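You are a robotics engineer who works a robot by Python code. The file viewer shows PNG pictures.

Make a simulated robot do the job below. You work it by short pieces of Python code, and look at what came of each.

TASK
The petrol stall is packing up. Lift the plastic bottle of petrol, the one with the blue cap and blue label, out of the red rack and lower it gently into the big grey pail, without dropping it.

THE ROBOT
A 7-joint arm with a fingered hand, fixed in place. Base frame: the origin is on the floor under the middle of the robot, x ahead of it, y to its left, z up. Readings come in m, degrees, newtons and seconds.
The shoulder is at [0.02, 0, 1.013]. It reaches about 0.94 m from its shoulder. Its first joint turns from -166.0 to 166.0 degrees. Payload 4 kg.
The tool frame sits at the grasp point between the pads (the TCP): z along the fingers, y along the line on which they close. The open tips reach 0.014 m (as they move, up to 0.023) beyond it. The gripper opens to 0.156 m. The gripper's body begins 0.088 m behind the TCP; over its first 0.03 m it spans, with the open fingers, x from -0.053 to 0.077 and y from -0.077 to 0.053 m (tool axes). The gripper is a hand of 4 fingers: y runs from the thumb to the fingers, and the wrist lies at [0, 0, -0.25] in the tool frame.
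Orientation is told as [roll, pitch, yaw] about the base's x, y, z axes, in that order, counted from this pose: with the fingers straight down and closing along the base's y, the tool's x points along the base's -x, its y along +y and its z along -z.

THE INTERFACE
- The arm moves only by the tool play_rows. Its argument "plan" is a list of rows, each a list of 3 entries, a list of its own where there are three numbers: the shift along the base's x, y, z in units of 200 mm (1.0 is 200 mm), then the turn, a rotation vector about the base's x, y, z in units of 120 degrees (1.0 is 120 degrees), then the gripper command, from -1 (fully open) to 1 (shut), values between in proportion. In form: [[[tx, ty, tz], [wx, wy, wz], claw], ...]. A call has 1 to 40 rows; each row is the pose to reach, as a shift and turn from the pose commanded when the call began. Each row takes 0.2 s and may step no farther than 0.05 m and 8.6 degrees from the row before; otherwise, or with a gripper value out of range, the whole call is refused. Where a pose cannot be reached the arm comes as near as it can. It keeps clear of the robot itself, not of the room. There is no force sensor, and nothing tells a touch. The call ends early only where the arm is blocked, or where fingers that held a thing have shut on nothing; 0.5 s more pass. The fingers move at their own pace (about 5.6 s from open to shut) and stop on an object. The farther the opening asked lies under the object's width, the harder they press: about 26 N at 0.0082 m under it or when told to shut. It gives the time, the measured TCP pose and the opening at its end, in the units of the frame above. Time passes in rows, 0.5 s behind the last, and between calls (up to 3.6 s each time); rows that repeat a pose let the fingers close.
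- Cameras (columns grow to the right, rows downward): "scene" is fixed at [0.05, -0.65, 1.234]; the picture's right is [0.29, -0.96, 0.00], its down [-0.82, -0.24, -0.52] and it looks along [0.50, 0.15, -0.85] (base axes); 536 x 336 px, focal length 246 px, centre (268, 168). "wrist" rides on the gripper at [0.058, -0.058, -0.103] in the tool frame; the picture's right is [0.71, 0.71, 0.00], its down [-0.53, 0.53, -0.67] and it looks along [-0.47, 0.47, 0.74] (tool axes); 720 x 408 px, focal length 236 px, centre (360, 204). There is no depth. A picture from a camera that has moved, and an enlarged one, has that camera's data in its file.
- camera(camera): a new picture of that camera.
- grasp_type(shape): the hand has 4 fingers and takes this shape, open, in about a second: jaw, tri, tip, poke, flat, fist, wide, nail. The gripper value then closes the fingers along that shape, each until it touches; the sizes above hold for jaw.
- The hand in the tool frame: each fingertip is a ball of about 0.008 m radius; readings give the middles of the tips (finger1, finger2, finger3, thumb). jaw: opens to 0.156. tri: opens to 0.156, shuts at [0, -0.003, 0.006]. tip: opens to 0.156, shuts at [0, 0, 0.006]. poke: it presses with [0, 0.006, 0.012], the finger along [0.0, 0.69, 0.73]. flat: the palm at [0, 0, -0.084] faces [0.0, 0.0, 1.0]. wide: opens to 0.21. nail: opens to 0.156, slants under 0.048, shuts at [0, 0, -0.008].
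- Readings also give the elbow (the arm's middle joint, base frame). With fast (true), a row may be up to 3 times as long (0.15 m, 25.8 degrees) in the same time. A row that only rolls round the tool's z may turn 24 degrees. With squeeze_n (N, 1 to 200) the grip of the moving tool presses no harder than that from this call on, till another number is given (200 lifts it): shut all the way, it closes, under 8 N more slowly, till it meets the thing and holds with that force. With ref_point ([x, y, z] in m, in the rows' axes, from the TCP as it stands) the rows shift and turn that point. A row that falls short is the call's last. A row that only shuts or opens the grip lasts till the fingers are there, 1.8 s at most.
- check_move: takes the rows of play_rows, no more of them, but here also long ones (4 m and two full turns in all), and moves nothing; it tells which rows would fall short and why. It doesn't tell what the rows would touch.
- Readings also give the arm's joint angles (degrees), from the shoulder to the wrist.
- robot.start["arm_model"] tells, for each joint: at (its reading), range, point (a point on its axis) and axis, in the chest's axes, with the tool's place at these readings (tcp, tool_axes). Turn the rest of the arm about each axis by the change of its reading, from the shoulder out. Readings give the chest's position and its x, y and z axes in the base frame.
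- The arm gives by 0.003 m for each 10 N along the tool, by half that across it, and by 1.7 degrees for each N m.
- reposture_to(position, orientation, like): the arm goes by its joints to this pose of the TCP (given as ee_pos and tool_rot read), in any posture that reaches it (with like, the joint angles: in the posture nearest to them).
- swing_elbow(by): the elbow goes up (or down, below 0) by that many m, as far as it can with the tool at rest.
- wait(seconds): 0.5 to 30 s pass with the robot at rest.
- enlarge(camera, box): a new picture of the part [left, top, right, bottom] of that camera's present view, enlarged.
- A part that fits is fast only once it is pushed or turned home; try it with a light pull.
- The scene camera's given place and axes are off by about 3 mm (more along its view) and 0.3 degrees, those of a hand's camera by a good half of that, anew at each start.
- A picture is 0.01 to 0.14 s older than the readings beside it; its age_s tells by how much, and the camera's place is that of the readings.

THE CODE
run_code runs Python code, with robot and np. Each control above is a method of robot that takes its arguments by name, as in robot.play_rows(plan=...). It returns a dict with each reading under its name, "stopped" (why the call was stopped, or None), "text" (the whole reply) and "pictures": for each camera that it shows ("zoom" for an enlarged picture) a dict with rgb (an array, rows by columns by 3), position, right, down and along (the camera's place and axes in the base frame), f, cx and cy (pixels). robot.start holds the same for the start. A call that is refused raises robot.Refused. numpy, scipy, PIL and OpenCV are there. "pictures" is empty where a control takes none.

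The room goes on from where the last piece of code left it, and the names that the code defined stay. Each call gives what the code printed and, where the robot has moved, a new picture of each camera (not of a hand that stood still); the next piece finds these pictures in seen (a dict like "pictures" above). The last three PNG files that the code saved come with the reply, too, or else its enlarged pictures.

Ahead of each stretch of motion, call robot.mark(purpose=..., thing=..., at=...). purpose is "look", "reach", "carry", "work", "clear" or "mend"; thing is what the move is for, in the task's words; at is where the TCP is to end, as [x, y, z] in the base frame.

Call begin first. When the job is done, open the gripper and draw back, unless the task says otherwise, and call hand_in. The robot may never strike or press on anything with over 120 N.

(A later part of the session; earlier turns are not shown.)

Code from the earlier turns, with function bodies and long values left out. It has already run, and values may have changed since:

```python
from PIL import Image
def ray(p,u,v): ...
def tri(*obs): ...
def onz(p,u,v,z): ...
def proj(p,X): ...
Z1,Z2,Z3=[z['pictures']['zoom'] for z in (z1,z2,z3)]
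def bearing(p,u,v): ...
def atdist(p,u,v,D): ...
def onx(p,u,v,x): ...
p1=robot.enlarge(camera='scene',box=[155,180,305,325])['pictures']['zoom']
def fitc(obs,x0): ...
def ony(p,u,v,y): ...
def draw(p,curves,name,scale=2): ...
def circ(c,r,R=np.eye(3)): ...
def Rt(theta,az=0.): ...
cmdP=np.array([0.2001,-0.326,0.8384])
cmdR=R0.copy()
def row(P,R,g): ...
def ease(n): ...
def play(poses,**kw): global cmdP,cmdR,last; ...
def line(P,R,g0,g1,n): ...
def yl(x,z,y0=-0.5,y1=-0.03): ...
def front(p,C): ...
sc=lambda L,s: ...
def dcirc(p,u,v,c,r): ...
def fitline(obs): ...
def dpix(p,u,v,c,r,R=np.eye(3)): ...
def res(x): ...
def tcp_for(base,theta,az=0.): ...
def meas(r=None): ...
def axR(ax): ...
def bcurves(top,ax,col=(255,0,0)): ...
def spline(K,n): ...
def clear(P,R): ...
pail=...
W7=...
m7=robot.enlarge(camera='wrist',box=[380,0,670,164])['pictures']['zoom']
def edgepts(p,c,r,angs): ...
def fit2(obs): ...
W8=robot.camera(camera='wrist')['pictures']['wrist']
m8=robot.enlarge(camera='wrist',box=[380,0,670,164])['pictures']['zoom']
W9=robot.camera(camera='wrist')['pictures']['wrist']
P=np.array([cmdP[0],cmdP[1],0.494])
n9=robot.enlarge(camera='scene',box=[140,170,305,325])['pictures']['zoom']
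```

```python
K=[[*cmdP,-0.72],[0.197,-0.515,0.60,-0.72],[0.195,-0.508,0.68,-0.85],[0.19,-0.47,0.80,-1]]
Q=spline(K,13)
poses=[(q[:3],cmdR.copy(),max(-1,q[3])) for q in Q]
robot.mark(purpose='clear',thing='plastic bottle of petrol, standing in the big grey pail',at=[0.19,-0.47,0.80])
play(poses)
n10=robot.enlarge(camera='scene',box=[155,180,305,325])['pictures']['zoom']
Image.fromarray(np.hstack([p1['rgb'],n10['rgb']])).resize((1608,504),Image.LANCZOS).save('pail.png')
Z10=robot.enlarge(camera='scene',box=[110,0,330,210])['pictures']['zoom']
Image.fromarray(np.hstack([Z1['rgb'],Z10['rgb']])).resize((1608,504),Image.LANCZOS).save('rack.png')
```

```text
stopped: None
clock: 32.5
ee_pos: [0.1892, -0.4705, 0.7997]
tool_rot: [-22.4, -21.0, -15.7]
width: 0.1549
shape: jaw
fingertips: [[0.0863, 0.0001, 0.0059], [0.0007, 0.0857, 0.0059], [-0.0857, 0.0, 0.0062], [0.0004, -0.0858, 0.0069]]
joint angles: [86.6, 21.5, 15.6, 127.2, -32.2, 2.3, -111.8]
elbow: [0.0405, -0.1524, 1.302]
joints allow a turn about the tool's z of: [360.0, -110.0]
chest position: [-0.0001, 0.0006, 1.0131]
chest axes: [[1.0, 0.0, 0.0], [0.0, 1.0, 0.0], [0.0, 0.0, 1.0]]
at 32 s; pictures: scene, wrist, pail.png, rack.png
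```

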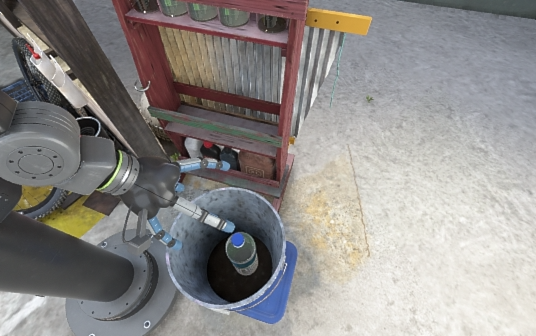

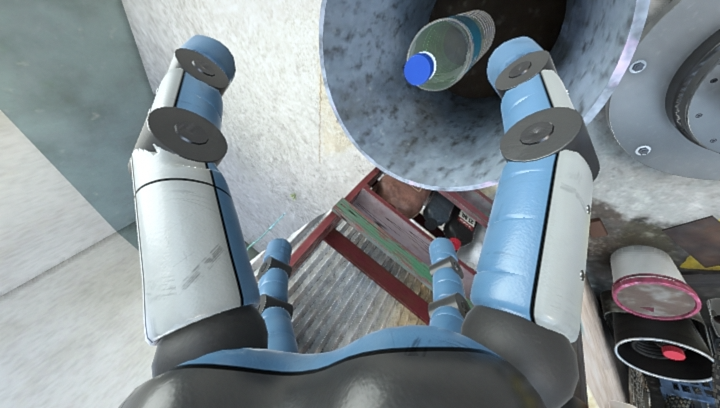

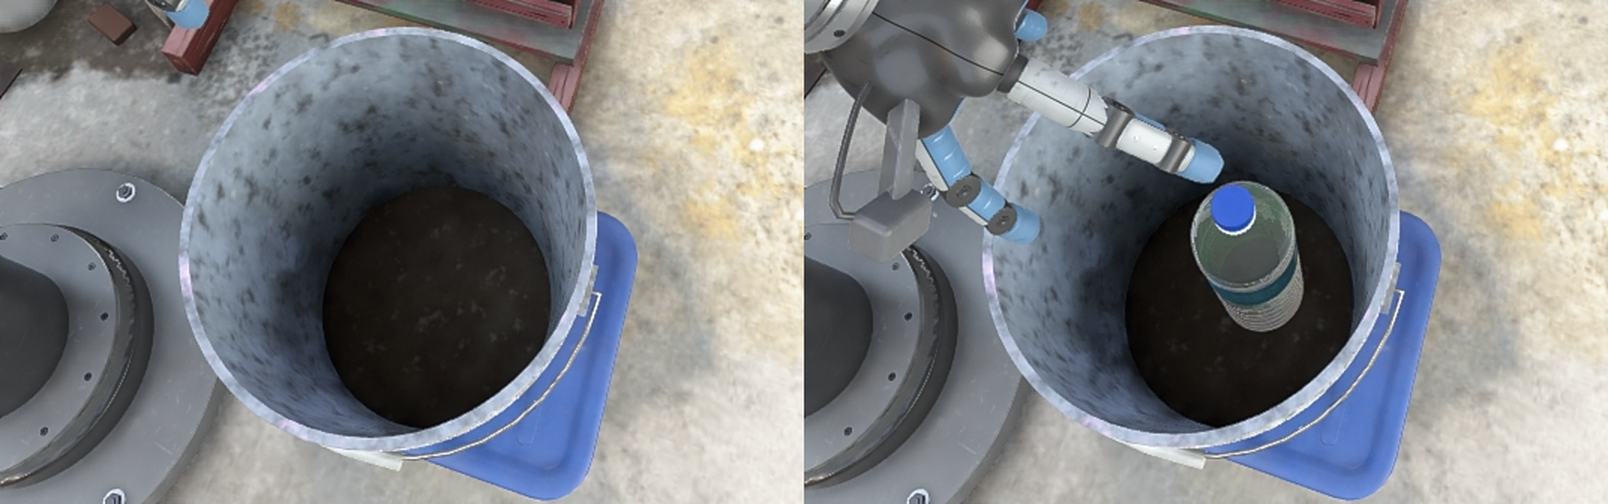

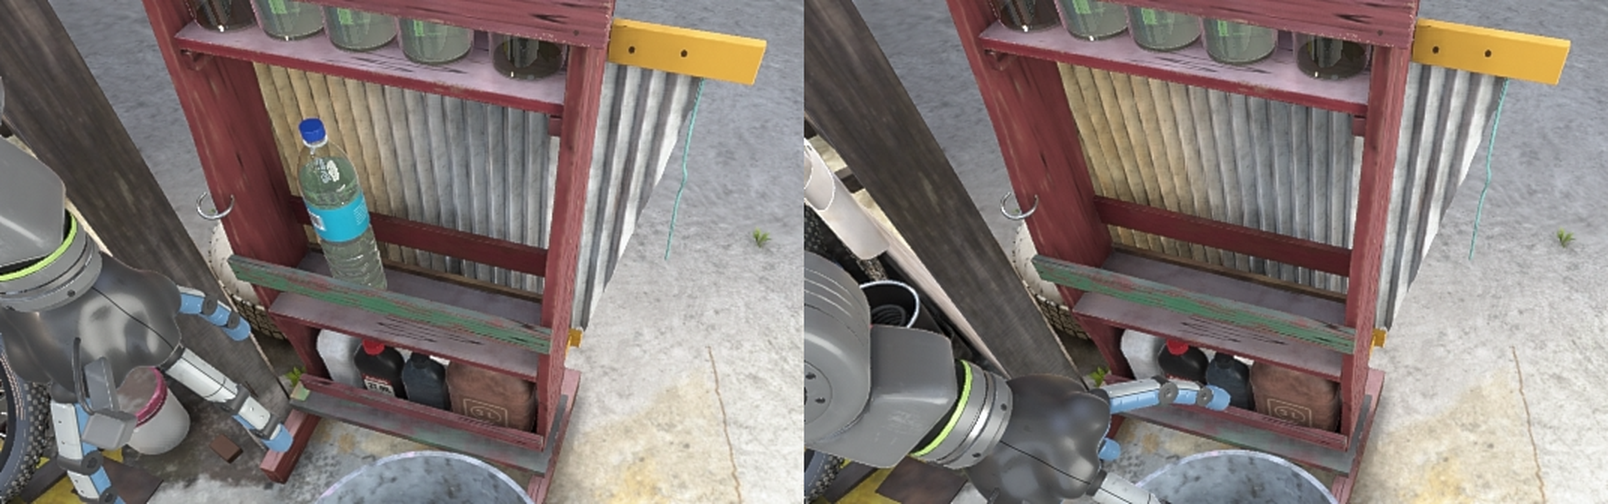

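Request:
hand_in()

```text
Handed in.
```

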